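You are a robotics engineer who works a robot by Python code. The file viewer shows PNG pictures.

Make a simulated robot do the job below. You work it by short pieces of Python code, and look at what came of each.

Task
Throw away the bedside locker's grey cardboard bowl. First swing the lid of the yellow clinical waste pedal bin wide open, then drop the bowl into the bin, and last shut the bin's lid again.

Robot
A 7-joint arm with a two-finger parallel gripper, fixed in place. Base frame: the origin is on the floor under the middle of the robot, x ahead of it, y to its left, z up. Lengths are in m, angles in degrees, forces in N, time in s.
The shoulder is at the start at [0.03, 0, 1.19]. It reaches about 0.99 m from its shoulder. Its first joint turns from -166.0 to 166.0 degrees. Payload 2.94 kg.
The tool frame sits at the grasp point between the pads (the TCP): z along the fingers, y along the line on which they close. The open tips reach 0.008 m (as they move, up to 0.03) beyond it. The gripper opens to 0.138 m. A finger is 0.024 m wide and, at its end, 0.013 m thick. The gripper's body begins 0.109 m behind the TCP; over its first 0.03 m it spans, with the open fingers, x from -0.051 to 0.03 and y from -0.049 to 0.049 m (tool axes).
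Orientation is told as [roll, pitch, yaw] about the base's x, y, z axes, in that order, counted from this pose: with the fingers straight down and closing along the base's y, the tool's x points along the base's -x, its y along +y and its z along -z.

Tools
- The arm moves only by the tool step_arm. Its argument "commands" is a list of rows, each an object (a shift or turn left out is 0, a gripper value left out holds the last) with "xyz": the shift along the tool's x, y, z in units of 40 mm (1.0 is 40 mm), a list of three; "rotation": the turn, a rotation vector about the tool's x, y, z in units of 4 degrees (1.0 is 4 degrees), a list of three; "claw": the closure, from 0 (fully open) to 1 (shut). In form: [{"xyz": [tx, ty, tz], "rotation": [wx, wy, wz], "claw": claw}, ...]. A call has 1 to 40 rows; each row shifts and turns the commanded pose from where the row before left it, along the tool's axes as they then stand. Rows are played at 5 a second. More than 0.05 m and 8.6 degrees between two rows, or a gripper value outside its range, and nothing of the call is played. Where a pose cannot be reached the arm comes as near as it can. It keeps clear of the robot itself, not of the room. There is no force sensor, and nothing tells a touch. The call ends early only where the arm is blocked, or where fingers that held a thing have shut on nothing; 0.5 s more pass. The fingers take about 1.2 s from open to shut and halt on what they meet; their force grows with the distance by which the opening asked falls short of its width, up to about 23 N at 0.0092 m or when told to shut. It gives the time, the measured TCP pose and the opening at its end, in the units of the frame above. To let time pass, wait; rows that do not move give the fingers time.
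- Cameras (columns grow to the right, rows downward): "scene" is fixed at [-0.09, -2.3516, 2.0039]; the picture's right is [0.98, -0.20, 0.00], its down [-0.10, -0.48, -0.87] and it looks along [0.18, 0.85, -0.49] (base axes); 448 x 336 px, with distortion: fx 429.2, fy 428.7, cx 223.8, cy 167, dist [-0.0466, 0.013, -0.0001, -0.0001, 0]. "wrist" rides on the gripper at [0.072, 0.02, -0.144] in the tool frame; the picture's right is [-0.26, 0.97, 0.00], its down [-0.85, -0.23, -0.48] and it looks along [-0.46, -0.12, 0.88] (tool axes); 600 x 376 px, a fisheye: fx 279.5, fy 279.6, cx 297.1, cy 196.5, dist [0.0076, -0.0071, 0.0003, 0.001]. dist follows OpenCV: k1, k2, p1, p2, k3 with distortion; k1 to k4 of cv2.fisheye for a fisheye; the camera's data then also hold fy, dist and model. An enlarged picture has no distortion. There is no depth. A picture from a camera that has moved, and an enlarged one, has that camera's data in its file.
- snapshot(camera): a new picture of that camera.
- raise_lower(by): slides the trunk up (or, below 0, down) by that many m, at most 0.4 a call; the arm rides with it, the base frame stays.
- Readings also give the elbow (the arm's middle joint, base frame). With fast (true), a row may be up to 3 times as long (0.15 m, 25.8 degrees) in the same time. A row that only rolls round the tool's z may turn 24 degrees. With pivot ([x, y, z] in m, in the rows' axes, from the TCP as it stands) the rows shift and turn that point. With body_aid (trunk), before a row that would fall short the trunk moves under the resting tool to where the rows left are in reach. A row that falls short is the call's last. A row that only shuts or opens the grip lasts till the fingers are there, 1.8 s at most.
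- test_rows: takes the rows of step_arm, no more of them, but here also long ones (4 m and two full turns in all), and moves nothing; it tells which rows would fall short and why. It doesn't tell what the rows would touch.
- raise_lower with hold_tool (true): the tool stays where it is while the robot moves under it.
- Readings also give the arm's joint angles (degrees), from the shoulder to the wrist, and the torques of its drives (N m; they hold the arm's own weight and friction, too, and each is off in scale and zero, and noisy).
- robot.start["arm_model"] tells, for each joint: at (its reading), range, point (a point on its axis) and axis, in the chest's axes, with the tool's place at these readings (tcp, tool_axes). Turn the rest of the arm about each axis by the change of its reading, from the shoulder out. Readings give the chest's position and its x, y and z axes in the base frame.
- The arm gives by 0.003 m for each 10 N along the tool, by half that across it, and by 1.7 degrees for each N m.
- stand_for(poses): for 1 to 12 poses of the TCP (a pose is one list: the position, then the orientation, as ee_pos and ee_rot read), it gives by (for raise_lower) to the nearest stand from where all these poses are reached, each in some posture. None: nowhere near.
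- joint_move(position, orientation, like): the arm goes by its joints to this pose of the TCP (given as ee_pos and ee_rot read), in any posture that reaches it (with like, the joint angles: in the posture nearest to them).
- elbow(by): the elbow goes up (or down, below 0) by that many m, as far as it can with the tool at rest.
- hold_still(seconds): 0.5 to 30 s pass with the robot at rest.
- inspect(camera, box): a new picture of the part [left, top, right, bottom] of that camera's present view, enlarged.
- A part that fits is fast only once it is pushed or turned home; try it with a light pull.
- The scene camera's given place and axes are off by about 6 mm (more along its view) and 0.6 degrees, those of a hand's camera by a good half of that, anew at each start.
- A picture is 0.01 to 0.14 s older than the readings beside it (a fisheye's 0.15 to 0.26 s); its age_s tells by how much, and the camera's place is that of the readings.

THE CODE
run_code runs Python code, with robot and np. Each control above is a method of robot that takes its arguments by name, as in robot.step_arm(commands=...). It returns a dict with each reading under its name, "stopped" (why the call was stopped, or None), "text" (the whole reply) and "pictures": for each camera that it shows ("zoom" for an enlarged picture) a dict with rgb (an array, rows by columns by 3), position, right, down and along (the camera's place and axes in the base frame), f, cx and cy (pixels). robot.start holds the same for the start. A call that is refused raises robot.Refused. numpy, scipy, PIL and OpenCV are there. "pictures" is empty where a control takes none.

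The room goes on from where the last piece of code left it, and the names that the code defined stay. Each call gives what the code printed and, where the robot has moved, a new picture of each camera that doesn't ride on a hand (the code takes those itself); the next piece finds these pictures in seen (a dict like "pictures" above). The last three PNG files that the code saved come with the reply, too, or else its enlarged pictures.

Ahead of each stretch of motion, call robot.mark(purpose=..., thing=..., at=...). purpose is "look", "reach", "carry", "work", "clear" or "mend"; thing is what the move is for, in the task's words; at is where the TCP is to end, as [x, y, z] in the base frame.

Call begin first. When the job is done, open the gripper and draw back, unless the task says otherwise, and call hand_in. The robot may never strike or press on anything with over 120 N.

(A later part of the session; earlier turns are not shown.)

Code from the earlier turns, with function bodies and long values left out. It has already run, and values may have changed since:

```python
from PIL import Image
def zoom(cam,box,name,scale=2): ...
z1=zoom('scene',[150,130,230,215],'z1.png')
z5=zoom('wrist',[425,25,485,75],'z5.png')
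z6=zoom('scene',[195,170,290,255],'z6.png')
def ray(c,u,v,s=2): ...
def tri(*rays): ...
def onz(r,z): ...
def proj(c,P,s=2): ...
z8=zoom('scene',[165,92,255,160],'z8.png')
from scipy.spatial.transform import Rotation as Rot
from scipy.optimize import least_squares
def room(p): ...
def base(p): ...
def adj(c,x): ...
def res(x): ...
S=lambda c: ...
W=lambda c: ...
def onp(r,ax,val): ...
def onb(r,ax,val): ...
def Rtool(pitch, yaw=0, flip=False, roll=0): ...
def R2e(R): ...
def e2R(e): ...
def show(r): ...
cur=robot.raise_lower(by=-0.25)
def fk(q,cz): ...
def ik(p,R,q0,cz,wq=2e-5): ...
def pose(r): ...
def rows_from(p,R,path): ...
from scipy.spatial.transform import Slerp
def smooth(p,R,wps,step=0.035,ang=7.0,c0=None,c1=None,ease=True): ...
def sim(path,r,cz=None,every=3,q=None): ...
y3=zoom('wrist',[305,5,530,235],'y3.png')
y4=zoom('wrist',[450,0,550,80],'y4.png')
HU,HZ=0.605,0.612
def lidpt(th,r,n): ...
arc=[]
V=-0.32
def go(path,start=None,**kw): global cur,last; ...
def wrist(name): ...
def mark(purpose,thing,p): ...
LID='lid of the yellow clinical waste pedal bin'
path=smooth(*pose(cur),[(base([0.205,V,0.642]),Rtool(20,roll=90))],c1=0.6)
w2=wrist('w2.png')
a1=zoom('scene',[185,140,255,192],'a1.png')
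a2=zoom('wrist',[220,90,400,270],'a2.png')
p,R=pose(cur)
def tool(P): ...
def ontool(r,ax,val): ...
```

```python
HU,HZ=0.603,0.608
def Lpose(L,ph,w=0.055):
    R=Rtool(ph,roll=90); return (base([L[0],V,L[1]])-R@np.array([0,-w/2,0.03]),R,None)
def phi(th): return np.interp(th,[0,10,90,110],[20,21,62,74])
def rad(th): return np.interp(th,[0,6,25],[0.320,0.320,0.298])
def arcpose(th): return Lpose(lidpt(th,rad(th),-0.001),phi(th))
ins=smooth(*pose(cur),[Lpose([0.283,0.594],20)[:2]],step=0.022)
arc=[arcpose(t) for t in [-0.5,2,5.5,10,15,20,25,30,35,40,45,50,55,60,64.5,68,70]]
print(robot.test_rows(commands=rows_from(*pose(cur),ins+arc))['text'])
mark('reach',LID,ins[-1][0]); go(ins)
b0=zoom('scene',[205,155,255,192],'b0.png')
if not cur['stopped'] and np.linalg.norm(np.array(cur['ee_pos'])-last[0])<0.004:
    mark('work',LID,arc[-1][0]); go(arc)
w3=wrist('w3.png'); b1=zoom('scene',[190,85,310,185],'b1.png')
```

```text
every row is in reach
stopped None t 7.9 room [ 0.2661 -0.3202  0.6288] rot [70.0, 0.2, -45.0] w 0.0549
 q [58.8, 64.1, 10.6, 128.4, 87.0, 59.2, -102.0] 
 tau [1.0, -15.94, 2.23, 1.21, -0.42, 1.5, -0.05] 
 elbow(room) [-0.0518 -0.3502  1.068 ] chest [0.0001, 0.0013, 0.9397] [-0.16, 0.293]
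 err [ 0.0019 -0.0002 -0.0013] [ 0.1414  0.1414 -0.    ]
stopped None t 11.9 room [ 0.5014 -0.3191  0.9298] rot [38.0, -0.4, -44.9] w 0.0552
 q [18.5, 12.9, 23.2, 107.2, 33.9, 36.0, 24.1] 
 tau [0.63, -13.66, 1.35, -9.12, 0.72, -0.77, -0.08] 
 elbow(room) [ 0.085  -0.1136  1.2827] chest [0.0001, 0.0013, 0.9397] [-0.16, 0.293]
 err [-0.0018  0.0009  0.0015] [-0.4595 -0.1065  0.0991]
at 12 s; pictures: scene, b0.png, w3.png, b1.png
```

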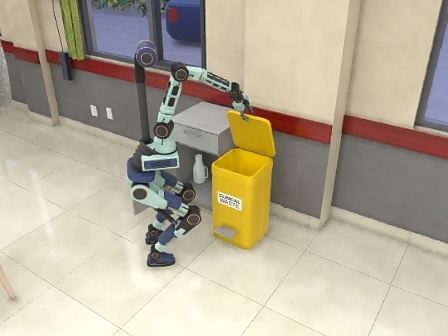

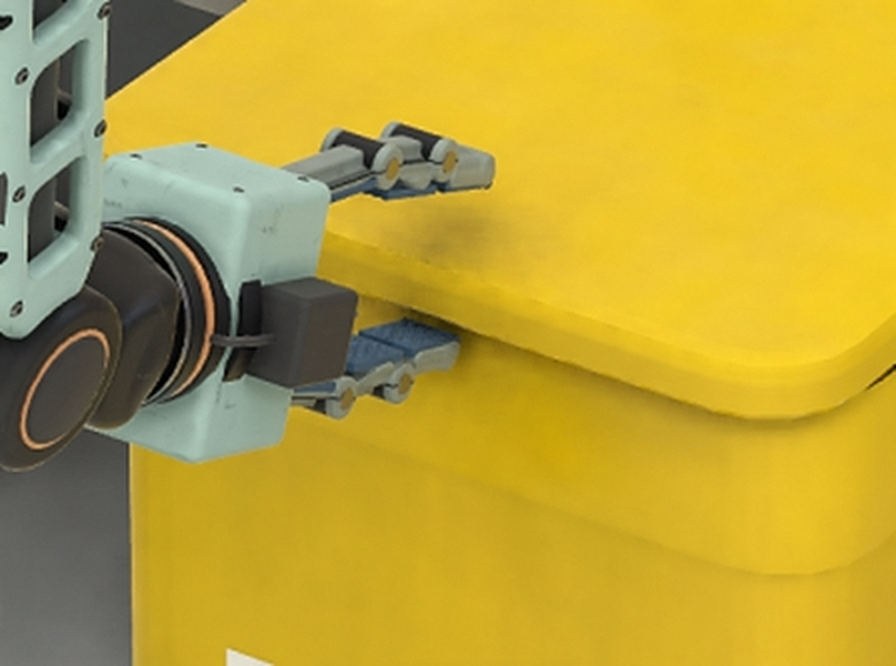

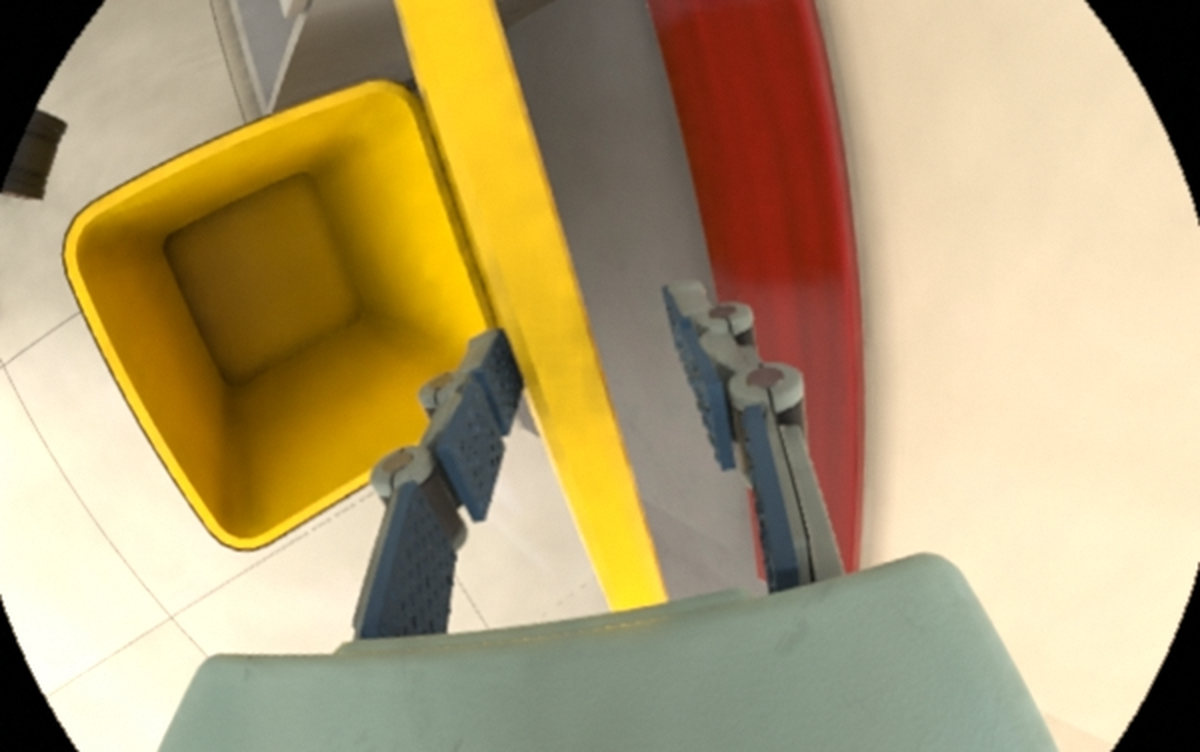

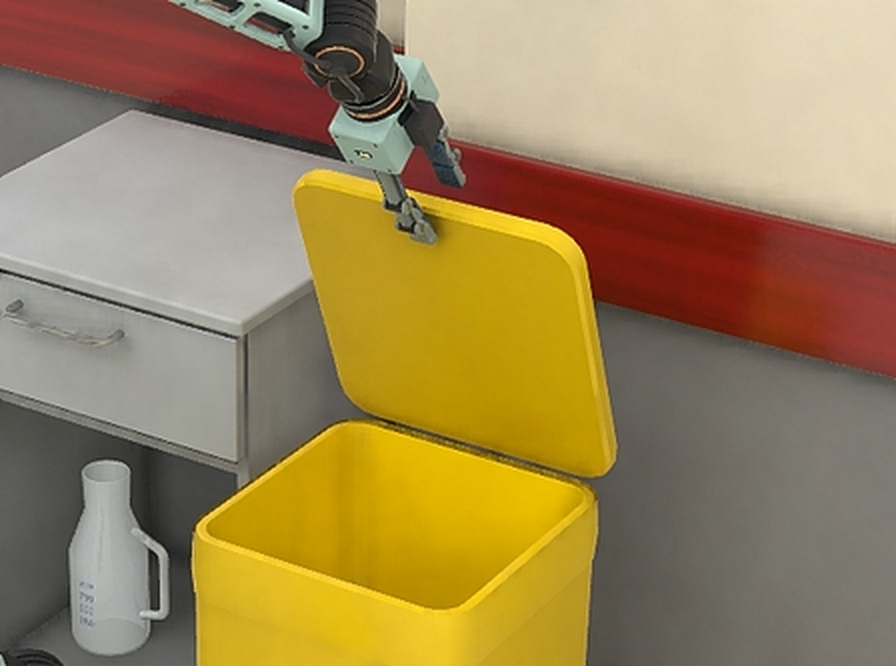

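```python
b2=zoom('scene',[250,110,300,165],'b2.png'); b3=zoom('scene',[195,170,290,255],'b3.png')
print('side edge under',[onp(ray(S(b1),*q),1,-0.482) for q in [(574,275),(603,460)]],'top',[onp(ray(S(b1),*q),1,-0.48) for q in [(587,268),(616,450)]])
print('front edge under',[onp(ray(w3,*q),2,0.93) for q in [(396,0),(545,440),(612,608)]],[onp(ray(w3,*q),2,0.936) for q in [(497,0),(667,598)]])
print('scene front edge top',[onp(ray(S(b1),*q),2,0.936) for q in [(330,169),(550,224)]])
```

```text
side edge under [array([ 0.4927, -0.482 ,  0.8872]), array([ 0.5816, -0.482 ,  0.6489])] top [array([ 0.5232, -0.48  ,  0.8825]), array([ 0.6143, -0.48  ,  0.6454])]
front edge under [array([ 0.4813, -0.2028,  0.93  ]), array([ 0.4816, -0.3243,  0.93  ]), array([ 0.4824, -0.4012,  0.93  ])] [array([ 0.5035, -0.2095,  0.936 ]), array([ 0.5024, -0.4103,  0.936 ])]
scene front edge top [array([ 0.486 , -0.2112,  0.936 ]), array([ 0.486 , -0.4571,  0.936 ])]
at 12 s; pictures: b2.png, b3.png
```

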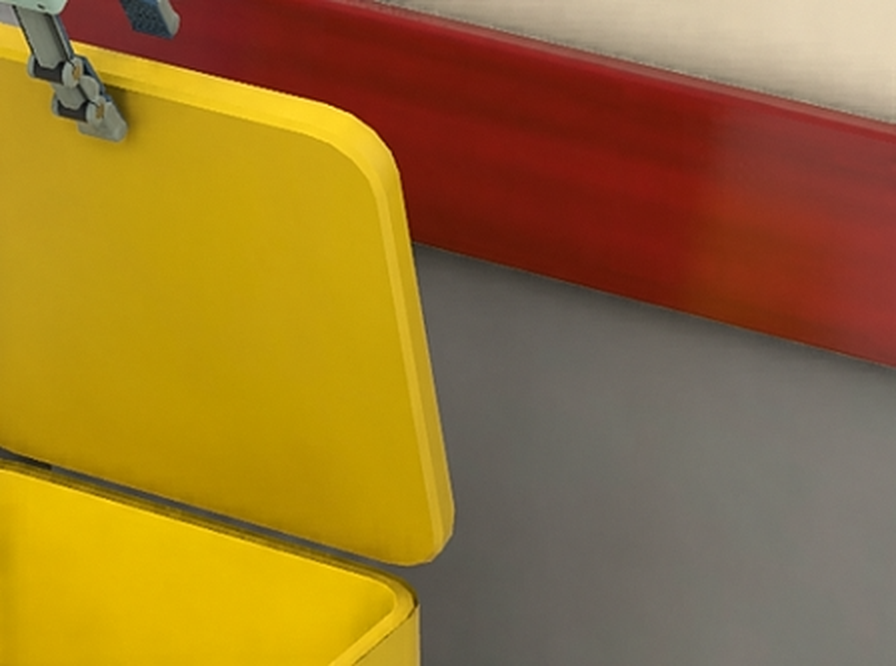

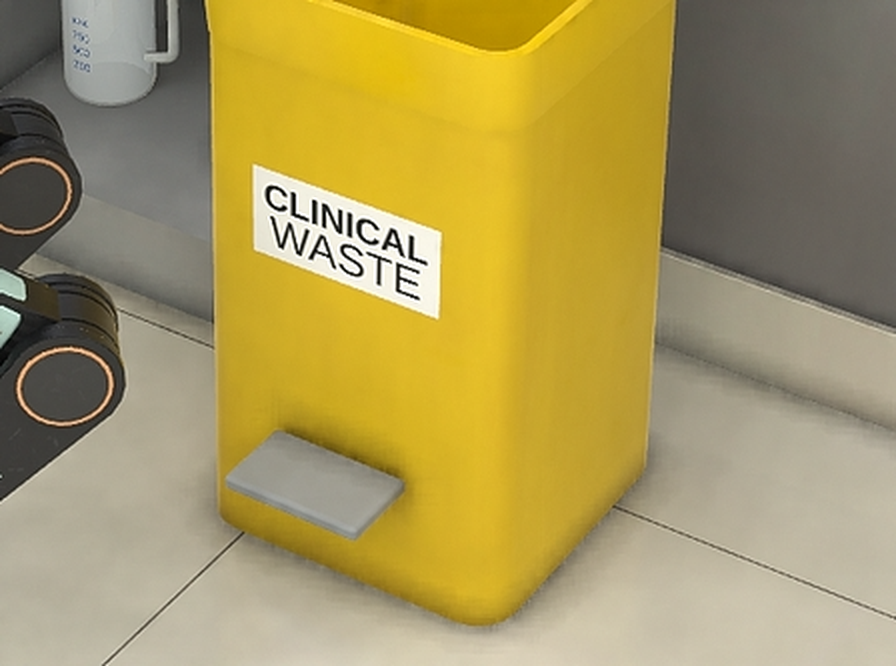

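```python
mark('work',LID,arcpose(92)[0])
for seg in ([73,77,80],[83,86],[89,92]):
    go([arcpose(t) for t in seg]); th=seg[-1]
    if cur['stopped'] or abs(cur['joint torques'][5]+0.8)>1.0 or np.linalg.norm(np.array(cur['ee_pos'])-last[0])>0.005: break
print(th)
w4=wrist('w4.png'); b4=zoom('scene',[190,85,310,185],'b4.png')
```

```text
stopped None t 13.0 room [ 0.5573 -0.3197  0.9423] rot [32.9, 0.0, -45.0] w 0.0549
 q [7.0, 20.3, 18.4, 92.3, 18.6, 42.6, 43.0] 
 tau [0.81, -16.35, 1.15, -9.02, 0.47, -0.79, -0.02] 
 elbow(room) [ 0.1272 -0.1374  1.2653] chest [0.0, 0.0012, 0.9397] [-0.16, 0.293]
 err [0.0004 0.0003 0.0008] [-0.1591  0.1591 -0.    ]
stopped None t 13.9 room [ 0.5909 -0.3193  0.9436] rot [30.5, 0.0, -45.3] w 0.0549
 q [1.0, 25.2, 15.9, 83.3, 12.7, 47.0, 50.6] 
 tau [0.86, -18.23, 0.53, -9.33, 0.31, -0.76, 0.03] 
 elbow(room) [ 0.1528 -0.1473  1.2539] chest [0.0001, 0.0014, 0.9397] [-0.16, 0.293]
 err [ 0.0009  0.0007 -0.0013] [ 0.3174 -0.319  -0.3   ]
stopped None t 14.8 room [ 0.6222 -0.3204  0.9461] rot [26.5, 0.0, -45.0] w 0.0549
 q [-4.8, 31.8, 13.3, 71.0, 7.4, 55.0, 56.6] 
 tau [0.33, -19.8, 1.22, -9.05, 0.29, -0.8, -0.07] 
 elbow(room) [ 0.1913 -0.1556  1.2286] chest [0.0001, 0.0012, 0.9397] [-0.16, 0.293]
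 err [-0.0012 -0.0004  0.0011] [-0.2121  0.2121 -0.    ]
92
at 15 s; pictures: scene, w4.png, b4.png
```

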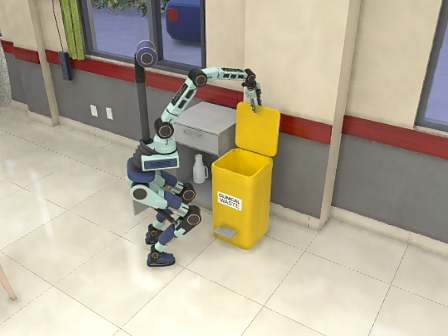

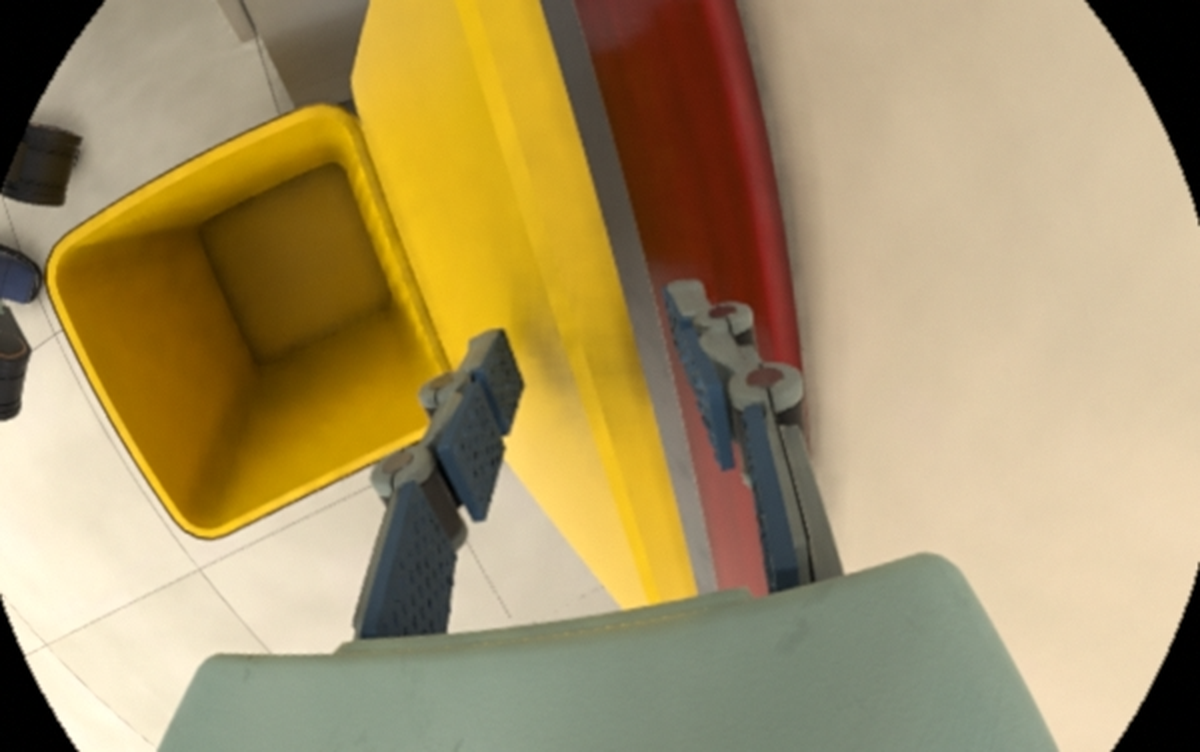

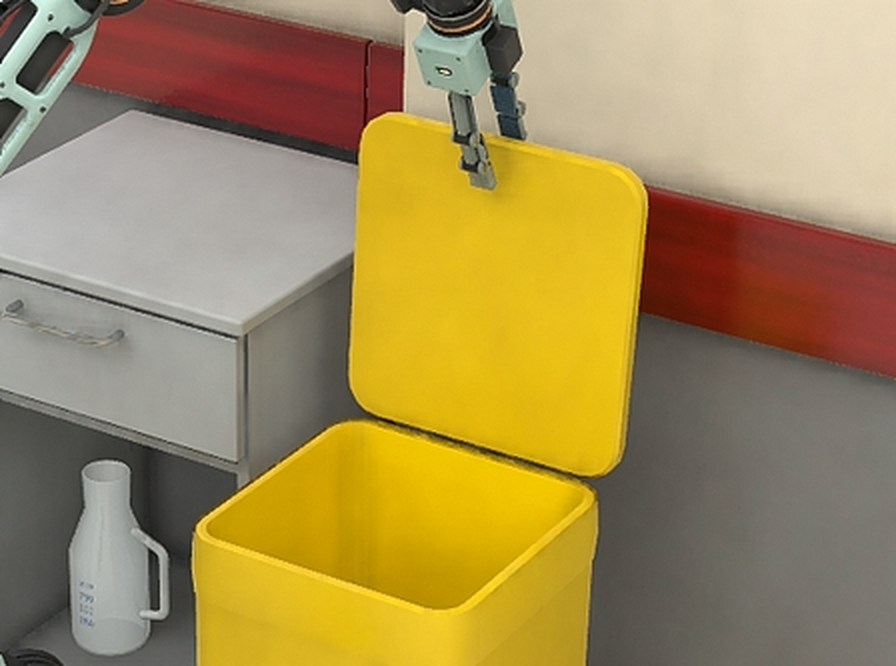

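```python
print('edge before',[onp(ray(w4,*q),2,0.946) for q in [(541,0),(696,590)]])
mark('work',LID,arcpose(98)[0])
for seg in ([93.5,95],[96.5,98]):
    go([arcpose(t) for t in seg]); th=seg[-1]
    if cur['stopped'] or abs(cur['joint torques'][5]+0.75)>0.6 or np.linalg.norm(np.array(cur['ee_pos'])-last[0])>0.004: break
print(th)
w5=wrist('w5.png'); b5=zoom('scene',[190,85,310,185],'b5.png')
```

```text
edge before [array([ 0.639 , -0.2141,  0.946 ]), array([ 0.6388, -0.4259,  0.946 ])]
stopped None t 15.8 room [ 0.6404 -0.3198  0.9429] rot [25.1, -0.1, -44.8] w 0.0552
 q [-7.4, 35.6, 12.3, 64.5, 5.5, 58.6, 59.0] 
 tau [0.38, -19.83, 0.63, -9.42, 0.24, -0.59, -0.01] 
 elbow(room) [ 0.215  -0.1599  1.2139] chest [0.0001, 0.0013, 0.9397] [-0.16, 0.293]
 err [ 0.0001  0.0002 -0.0009] [ 0.0002 -0.1414  0.2001]
stopped None t 16.7 room [ 0.657  -0.3193  0.9422] rot [23.4, 0.0, -44.8] w 0.055
 q [-9.8, 39.8, 11.3, 56.9, 3.9, 63.1, 60.9] 
 tau [1.18, -21.61, 1.31, -9.53, 0.34, -0.76, -0.08] 
 elbow(room) [ 0.2359 -0.1636  1.1941] chest [0.0001, 0.0012, 0.9397] [-0.16, 0.293]
 err [0.     0.0007 0.0006] [ 0.1417 -0.1412  0.2   ]
98
at 17 s; pictures: scene, w5.png, b5.png
```

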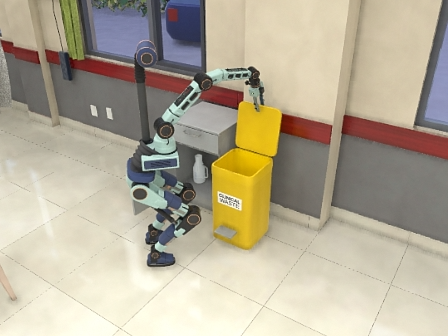

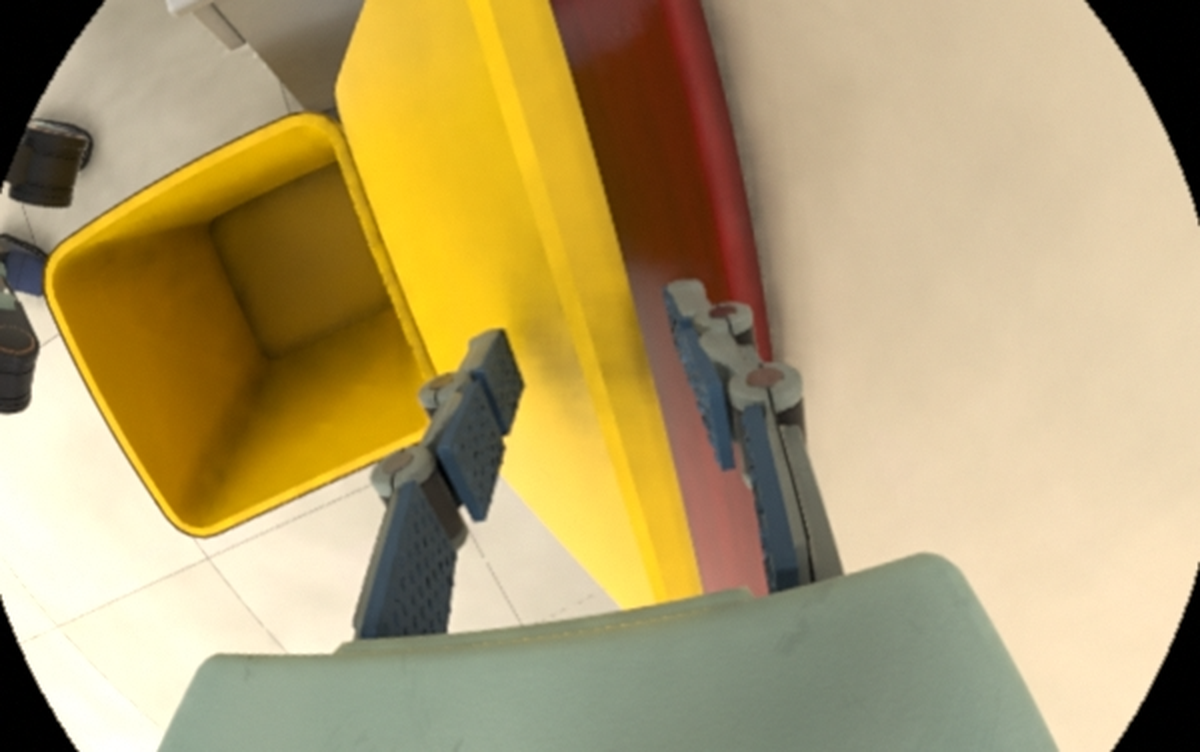

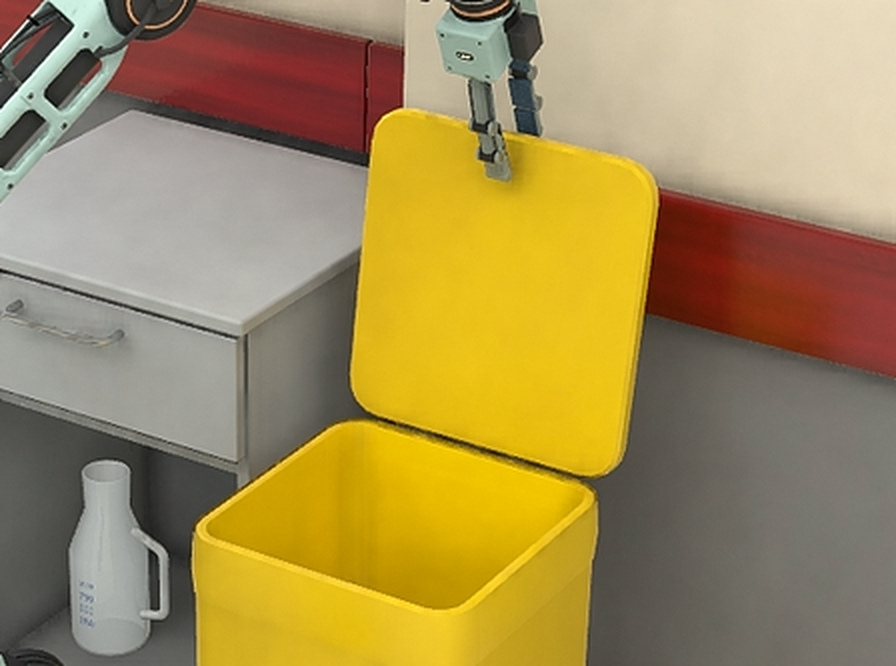

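```python
mark('work',LID,arcpose(101)[0])
for seg in ([99.5],[101]):
    go([arcpose(t) for t in seg]); th=seg[-1]
    if cur['stopped'] or abs(cur['joint torques'][5]+0.7)>0.5 or np.linalg.norm(np.array(cur['ee_pos'])-last[0])>0.004: break
print(th)
w5=wrist('w5.png'); b5=zoom('scene',[190,85,310,185],'b5.png')
```

```text
stopped None t 17.2 room [ 0.6655 -0.3212  0.9396] rot [22.3, 0.2, -45.5] w 0.055
 q [-11.1, 42.5, 10.6, 52.1, 3.1, 66.0, 62.4] 
 tau [0.85, -22.47, 0.7, -9.32, 0.11, -0.77, -0.03] 
 elbow(room) [ 0.2447 -0.1665  1.1862] chest [0.0, 0.0013, 0.9397] [-0.16, 0.293]
 err [ 0.0002 -0.0012 -0.0007] [ 0.142   0.1408 -0.5   ]
stopped None t 17.8 room [ 0.6691 -0.3213  0.9395] rot [20.7, 0.1, -44.7] w 0.056
 q [-12.2, 45.3, 10.3, 46.6, 2.3, 70.1, 62.6] 
 tau [-1.31, -20.69, 1.37, -10.08, 0.66, -2.41, -0.12] 
 elbow(room) [ 0.2621 -0.1677  1.1693] chest [-0.0004, 0.001, 0.9397] [-0.16, 0.293]
 err [-0.0045 -0.0013  0.0008] [-0.4257  0.5646  0.3006]
101
at 18 s; pictures: scene, w5.png, b5.png
```

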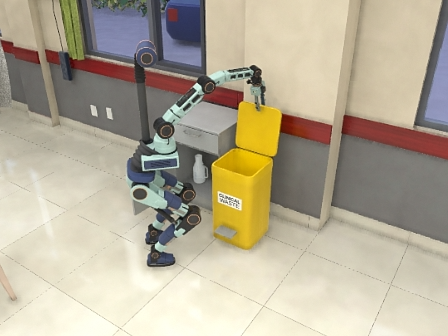

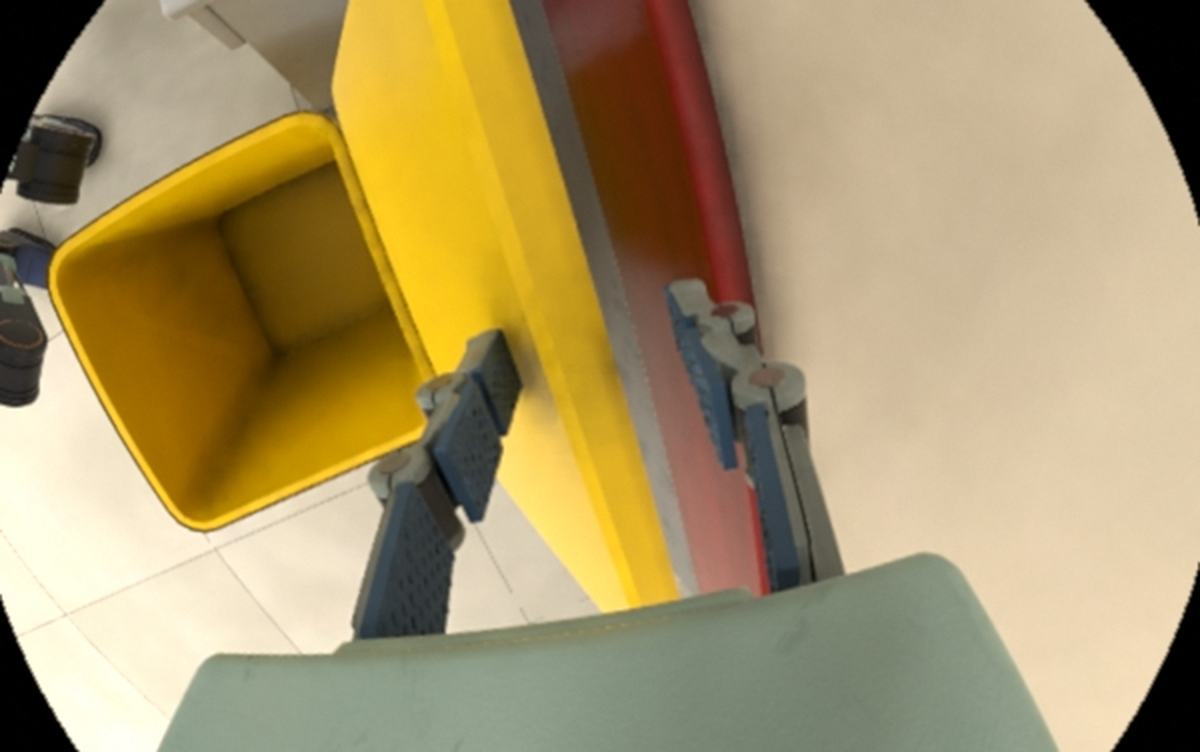

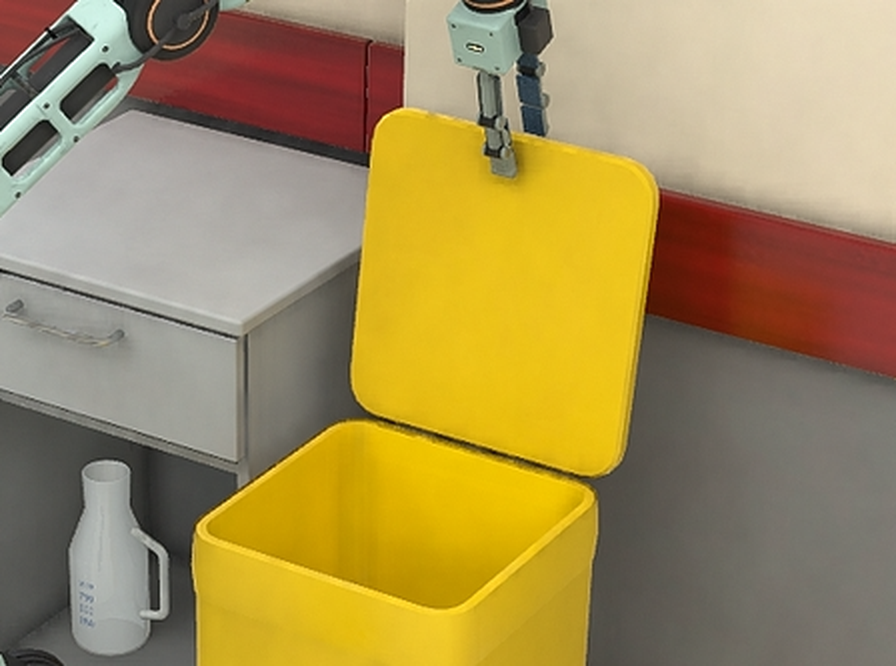

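```python
obs=[(W(z5),[(268,757),(340,675),(410,623),(478,594),(543,585)]),(W(y3),[(658,466),(690,432),(720,414),(750,402),(778,400),(800,407),(818,423),(826,442)]),(W(y4),[(222,1083),(262,1046),(300,1030),(330,1029),(352,1040),(364,1062)])]
def fitrim(obs,x0=(0.75,0.03,0.17,0.085)):
    def f(x): return [np.linalg.norm(room(onz(ray(c,*q),x[2]))[:2]-x[:2])-x[3] for c,qs in obs for q in qs]
    s=least_squares(f,x0); return s.x,s.fun
print(fitrim(obs))
p,R=pose(cur)
path=smooth(p,R,[(base([0.653,V,0.975]),Rtool(66,roll=90)),(base([0.60,-0.30,1.005]),Rtool(63,roll=90)),(base([0.46,-0.12,0.90]),Rtool(65,roll=90)),(base([0.415,0.01,0.72]),Rtool(65,roll=90)),(base([0.44,0.03,0.55]),Rtool(60,roll=90))],step=0.04)
q=sim(path,cur,every=2)
print(len(path),robot.test_rows(commands=rows_from(p,R,path))['text'])
for cz in (0.79,0.78):
  for pit in (50,55,60):
    pa=smooth(base([0.44,0.03,0.40]),Rtool(60,roll=90),[(base([0.67,0.03,0.165]),Rtool(pit,roll=90))])
    print(cz,pit); sim(pa,cur,cz=cz,q=q,every=100)
```

```text
(array([0.7767, 0.0514, 0.1166, 0.0918]), array([ 0.0007, -0.0008, -0.0013, -0.0021, -0.0031,  0.0003,  0.001 , -0.    ,  0.0012,  0.0015,  0.0011,  0.0005, -0.0011,  0.    ,  0.0002,
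        0.0004,  0.0012,  0.0012, -0.001 ]))
0 [-11.  42.  11.  50.   3.  69.  62.] e0.000 tcp [ 0.662 -0.321  0.959] el [ 0.25 -0.16  1.19] wr [ 0.56 -0.32  1.21]
2 [-5. 26. 13. 70.  8. 61. 58.] e0.000 tcp [ 0.604 -0.302  1.004] el [ 0.17 -0.14  1.25] wr [ 0.48 -0.3   1.25]
4 [-3. 13. 14. 89. 11. 55. 56.] e0.000 tcp [ 0.542 -0.256  1.001] el [ 0.11 -0.09  1.28] wr [ 0.42 -0.26  1.24]
6 [ -5.   4.  15. 106.  13.  48.  57.] e0.000 tcp [ 0.498 -0.197  0.966] el [ 0.07 -0.05  1.3 ] wr [ 0.38 -0.2   1.21]
8 [ -8.  -1.  18. 121.  14.  38.  62.] e0.000 tcp [ 0.466 -0.133  0.912] el [ 0.05 -0.03  1.3 ] wr [ 0.35 -0.13  1.16]
10 [-11.  -3.  23. 133.  13.  26.  69.] e0.000 tcp [ 0.44  -0.074  0.854] el [ 0.04 -0.02  1.3 ] wr [ 0.33 -0.07  1.1 ]
12 [-19.   2.  25. 141.  -3.  12.  92.] e0.000 tcp [ 0.422 -0.025  0.792] el [ 0.07 -0.03  1.3 ] wr [ 0.31 -0.03  1.04]
14 [-64.  14. -14. 145. -13.  -3. 110.] e0.000 tcp [0.415 0.008 0.725] el [0.13 0.01 1.28] wr [0.3  0.01 0.97]
16 [-70.  31. -16. 144.  -7. -21. 109.] e0.000 tcp [0.421 0.025 0.65 ] el [0.22 0.06 1.23] wr [0.3  0.02 0.89]
18 [-69.  49. -14. 139.  -3. -35. 111.] e0.000 tcp [0.436 0.029 0.57 ] el [0.29 0.09 1.15] wr [0.3  0.03 0.81]
19 [-69.  53. -13. 137.  -2. -38. 111.] e0.000 tcp [0.44 0.03 0.55] el [0.31 0.1  1.13] wr [0.3  0.03 0.79]
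20 every row is in reach
0.79 50
0 [-69.  55. -13. 134.  -2. -38. 111.] e0.000 tcp [0.452 0.03  0.388] el [0.31 0.1  0.97] wr [0.31 0.03 0.62]
10 [-61. 100. -14.  66.   2. -24. 111.] e0.000 tcp [0.67  0.03  0.165] el [0.36 0.07 0.7 ] wr [0.5  0.03 0.37]
0.79 55
0 [-69.  55. -13. 134.  -2. -37. 111.] e0.000 tcp [0.452 0.03  0.388] el [0.31 0.1  0.97] wr [0.31 0.03 0.62]
10 [-59.  98. -12.  64.  -3. -16. 112.] e0.000 tcp [0.67  0.03  0.165] el [0.36 0.06 0.71] wr [0.51 0.03 0.39]
0.79 60
0 [-68.  55. -13. 134.  -3. -37. 111.] e0.000 tcp [0.452 0.03  0.388] el [0.31 0.1  0.97] wr [0.32 0.03 0.62]
10 [-56.  97.  -8.  61.  -8.  -8. 113.] e0.000 tcp [0.67  0.03  0.165] el [0.37 0.04 0.71] wr [0.53 0.03 0.4 ]
0.78 50
0 [-69.  53. -13. 135.  -3. -37. 111.] e0.000 tcp [0.452 0.03  0.388] el [0.31 0.1  0.97] wr [0.31 0.03 0.62]
10 [-61.  98. -14.  68.   2. -24. 111.] e0.000 tcp [0.67  0.03  0.165] el [0.36 0.07 0.7 ] wr [0.5  0.03 0.37]
0.78 55
0 [-69.  53. -13. 135.  -3. -36. 111.] e0.000 tcp [0.452 0.03  0.388] el [0.31 0.1  0.97] wr [0.31 0.03 0.62]
10 [-59.  96. -12.  67.  -4. -17. 112.] e0.000 tcp [0.67  0.03  0.165] el [0.37 0.06 0.71] wr [0.51 0.03 0.39]
0.78 60
0 [-69.  53. -13. 135.  -3. -36. 111.] e0.000 tcp [0.452 0.03  0.388] el [0.31 0.1  0.97] wr [0.32 0.03 0.62]
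10 [-56.  95.  -8.  64.  -9.  -9. 113.] e0.000 tcp [0.67  0.03  0.165] el [0.37 0.04 0.71] wr [0.53 0.03 0.4 ]
at 18 s; pictures: scene
```

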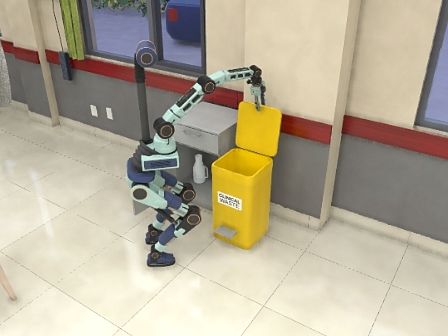

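```python
BOWL="bedside locker's grey cardboard bowl"
ex=smooth(*pose(cur),[(base([0.650,V,0.976]),Rtool(67,roll=90))],step=0.03,ease=False)
wps=[(base([0.59,-0.29,0.995]),Rtool(65,roll=90)),(base([0.47,-0.11,0.91]),Rtool(65,roll=90)),(base([0.425,0.01,0.74]),Rtool(65,roll=90)),(base([0.445,0.03,0.55]),Rtool(60,roll=90))]
pa=smooth(*ex[-1][:2],wps,step=0.04)
t=robot.test_rows(commands=rows_from(*pose(cur),ex+pa))['text'];print(t)
if 'every row' in t:
    mark('clear',LID,ex[-1][0]); go(ex)
    pa=smooth(*pose(cur),wps,step=0.04)
    mark('reach',BOWL,pa[-1][0]); go(pa)
    w6=wrist('w6.png'); c1=zoom('scene',[130,95,300,235],'c1.png')
```

```text
every row is in reach
stopped None t 18.7 room [ 0.6543 -0.3181  0.9761] rot [23.8, -0.1, -44.8] w 0.055
 q [-10.0, 38.9, 11.1, 53.0, 4.1, 67.5, 61.4] 
 tau [0.38, -21.7, 0.93, -9.78, 0.2, -0.64, -0.09] 
 elbow(room) [ 0.231  -0.1576  1.1983] chest [0.0002, 0.0014, 0.9396] [-0.16, 0.293]
 err [0.0043 0.0019 0.0001] [ 0.4961 -0.6355  0.2007]
stopped None t 25.3 room [0.4463 0.0305 0.5487] rot [30.0, -0.2, -45.2] w 0.055
 q [15.8, 106.5, 66.2, 135.4, -148.2, 81.4, 172.6] 
 tau [1.11, -12.31, 7.19, 4.23, -1.02, -0.31, -0.06] 
 elbow(room) [ 0.2123 -0.3014  0.8252] chest [0.0008, 0.0001, 0.9407] [-0.16, 0.293]
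 err [ 0.0013  0.0005 -0.0013] [-0.1417 -0.1412 -0.2   ]
at 25 s; pictures: scene, w6.png, c1.png
```

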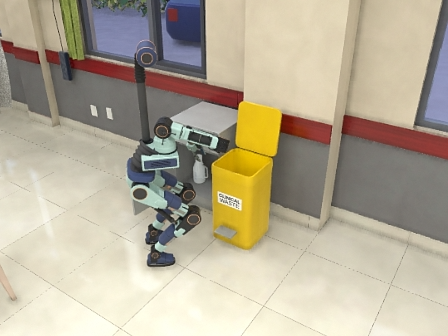

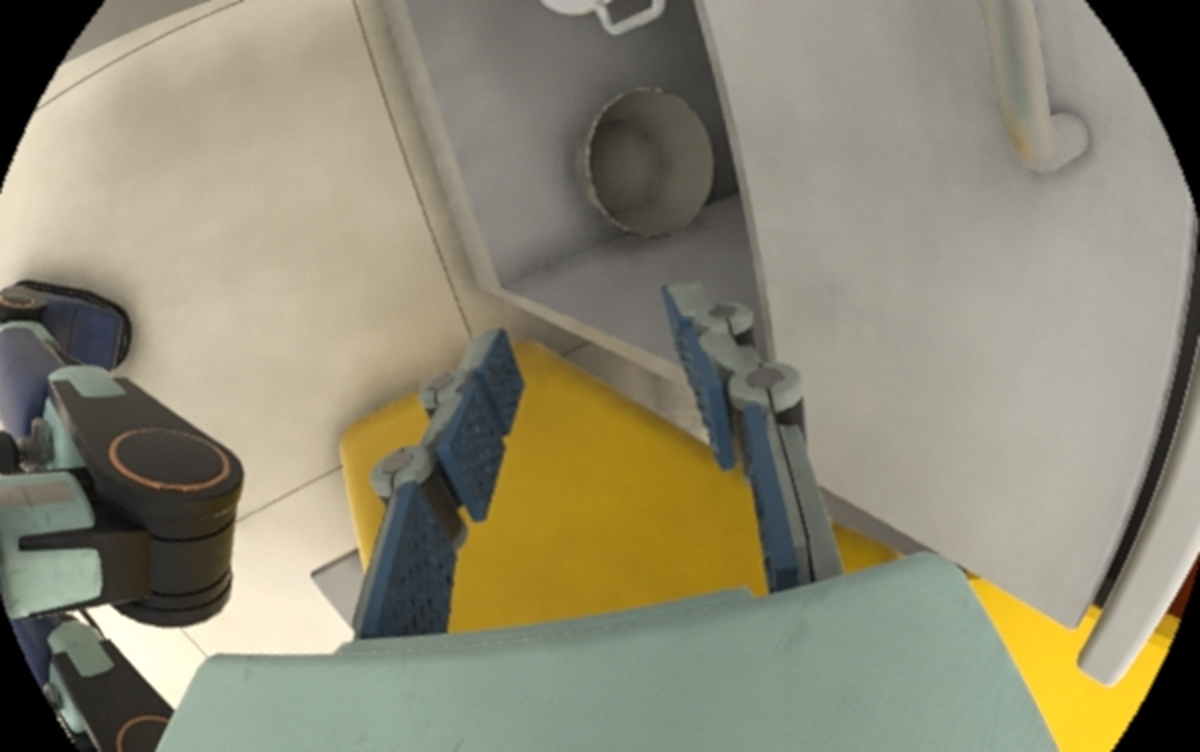

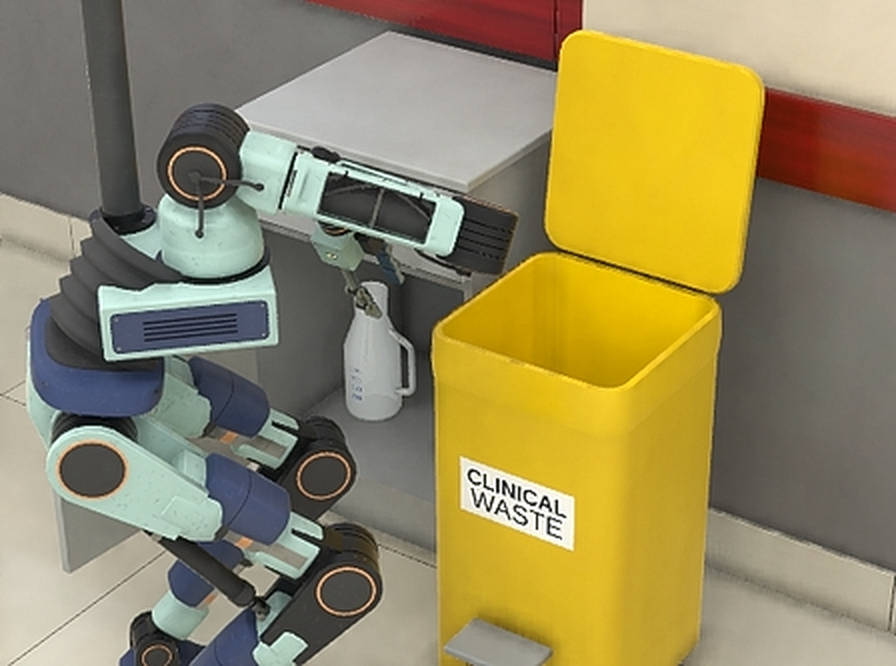

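```python
c2=zoom('wrist',[275,30,375,130],'c2.png')
def fine(p,R,path,n=4):
    out=[]
    for pp,RR,c in path:
        s=Slerp([0,1],Rot.from_matrix([R,RR]))
        out+=[(p+(pp-p)*k/n,s(k/n).as_matrix(),c) for k in range(1,n+1)];p,R=pp,RR
    return out
q=sim(fine(*ex[-1][:2],pa,6),cur,q=np.array([-10.0, 38.9, 11.1, 53.0, 4.1, 67.5, 61.4]),every=9)
```

```text
0 [-10.  38.  11.  54.   4.  68.  61.] e0.000 tcp [ 0.648 -0.319  0.977] el [ 0.23 -0.16  1.2 ] wr [ 0.54 -0.32  1.23]
9 [-7. 29. 12. 67.  6. 62. 60.] e0.000 tcp [ 0.613 -0.301  0.989] el [ 0.19 -0.14  1.24] wr [ 0.5  -0.3   1.24]
18 [-5. 19. 13. 82.  9. 58. 58.] e0.000 tcp [ 0.566 -0.271  0.996] el [ 0.14 -0.11  1.27] wr [ 0.45 -0.27  1.24]
27 [-5. 10. 14. 95. 11. 53. 58.] e0.000 tcp [ 0.529 -0.229  0.984] el [ 0.1  -0.08  1.29] wr [ 0.41 -0.23  1.23]
36 [ -7.   4.  15. 107.  12.  47.  61.] e0.000 tcp [ 0.501 -0.179  0.959] el [ 0.07 -0.05  1.3 ] wr [ 0.39 -0.18  1.21]
45 [-10.  -1.  18. 118.  12.  39.  65.] e0.000 tcp [ 0.478 -0.129  0.925] el [ 0.05 -0.03  1.3 ] wr [ 0.36 -0.13  1.17]
54 [-13.  -2.  21. 127.  11.  31.  71.] e0.000 tcp [ 0.458 -0.082  0.884] el [ 0.04 -0.02  1.3 ] wr [ 0.34 -0.08  1.13]
63 [-15.  -1.  25. 134.   6.  22.  80.] e0.000 tcp [ 0.442 -0.043  0.84 ] el [ 0.05 -0.02  1.3 ] wr [ 0.33 -0.04  1.09]
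72 [-22.   4.  25. 140. -12.  12. 103.] e0.000 tcp [ 0.431 -0.012  0.791] el [ 0.08 -0.03  1.3 ] wr [ 0.32 -0.01  1.04]
81 [-62.  12. -11. 143. -38.   0. 134.] e0.000 tcp [0.425 0.01  0.739] el [0.13 0.   1.29] wr [0.31 0.01 0.98]
90 [-81.  26. -29. 144. -28. -15. 131.] e0.000 tcp [0.427 0.023 0.682] el [0.18 0.07 1.25] wr [0.31 0.02 0.93]
99 [-83.  41. -29. 142. -21. -28. 130.] e0.000 tcp [0.433 0.028 0.624] el [0.24 0.12 1.19] wr [0.31 0.03 0.86]
108 [-82.  53. -27. 137. -15. -37. 130.] e0.000 tcp [0.442 0.03  0.567] el [0.28 0.15 1.13] wr [0.31 0.03 0.8 ]
113 [-82.  57. -26. 136. -13. -39. 130.] e0.000 tcp [0.445 0.03  0.55 ] el [0.28 0.16 1.11] wr [0.31 0.03 0.79]
at 25 s; pictures: c2.png
```

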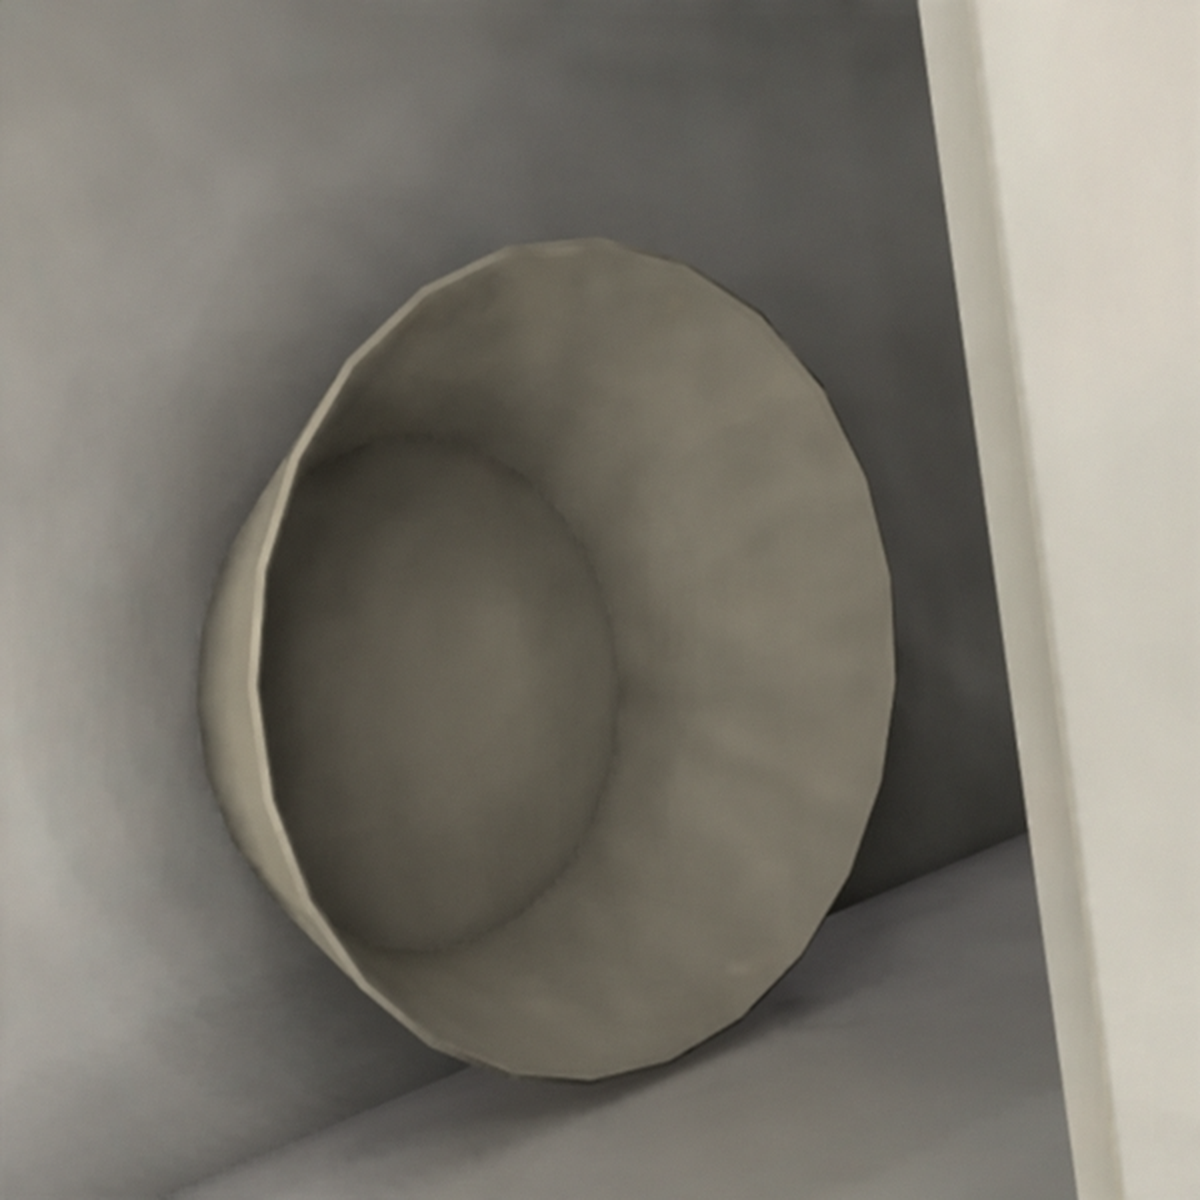

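```python
obs2=obs+[(c2,[(600,238),(690,266),(765,316),(822,387),(867,477),(890,578),(895,682),(882,782),(852,873),(805,954),(745,1016),(672,1060),(592,1080),(510,1076),(428,1046),(357,985),(300,904),(265,803),(250,690),(257,570),(292,457),(346,362),(420,290),(507,246)])]
x,f=fitrim(obs2);print(x,np.abs(f).max())
B=x
pts=[(305,470),(400,438),(470,447),(545,492),(600,580),(618,690),(600,800),(550,890),(470,942),(400,950)]
for h in (0.11,0.115,0.12):
    P=np.array([room(onz(ray(c2,*q),h))[:2] for q in pts])
    print(h,least_squares(lambda x:np.linalg.norm(P-x[:2],axis=1)-x[2],[.75,.03,.05]).x)
print('right wall/floor',[room(onz(ray(c2,*q),0.112)) for q in [(180,1195),(465,1067),(835,912),(1025,832)]])
print('front right floor corner',room(onz(ray(w6,500,288),0.112)))
print('ceiling edge',[onp(ray(c2,*q),0,0.55) for q in [(918,0),(1078,1195)]],'drawer bottom',[onp(ray(c2,*q),0,0.531) for q in [(975,0),(1125,1195)]])
print('bottle handle',room(tri(ray(w6,612,31),ray(W(y3),878,331),ray(S(z1),584,370))[0]))
print('drawer handle',room(tri(ray(w6,1035,155),ray(W(y4),985,548),ray(S(z8),333,437))[0]))
```

```text
[0.7439 0.032  0.1718 0.0845] 0.004598519547142452
0.11 [0.7407 0.0329 0.0557]
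0.115 [0.7376 0.0335 0.0552]
0.12 [0.7346 0.0341 0.0547]
right wall/floor [array([ 0.6441, -0.0513,  0.112 ]), array([ 0.7275, -0.0497,  0.112 ]), array([ 0.8465, -0.0502,  0.112 ]), array([ 0.9134, -0.0504,  0.112 ])]
front right floor corner [ 0.5524 -0.0491  0.112 ]
ceiling edge [array([0.55  , 0.1145, 0.5107]), array([0.55  , 0.0255, 0.5112])] drawer bottom [array([0.531 , 0.1119, 0.5364]), array([0.531 , 0.0353, 0.5368])]
bottle handle [0.7413 0.1858 0.1633]
drawer handle [0.5025 0.0863 0.6543]
at 25 s; pictures: none, as the robot has not moved
```

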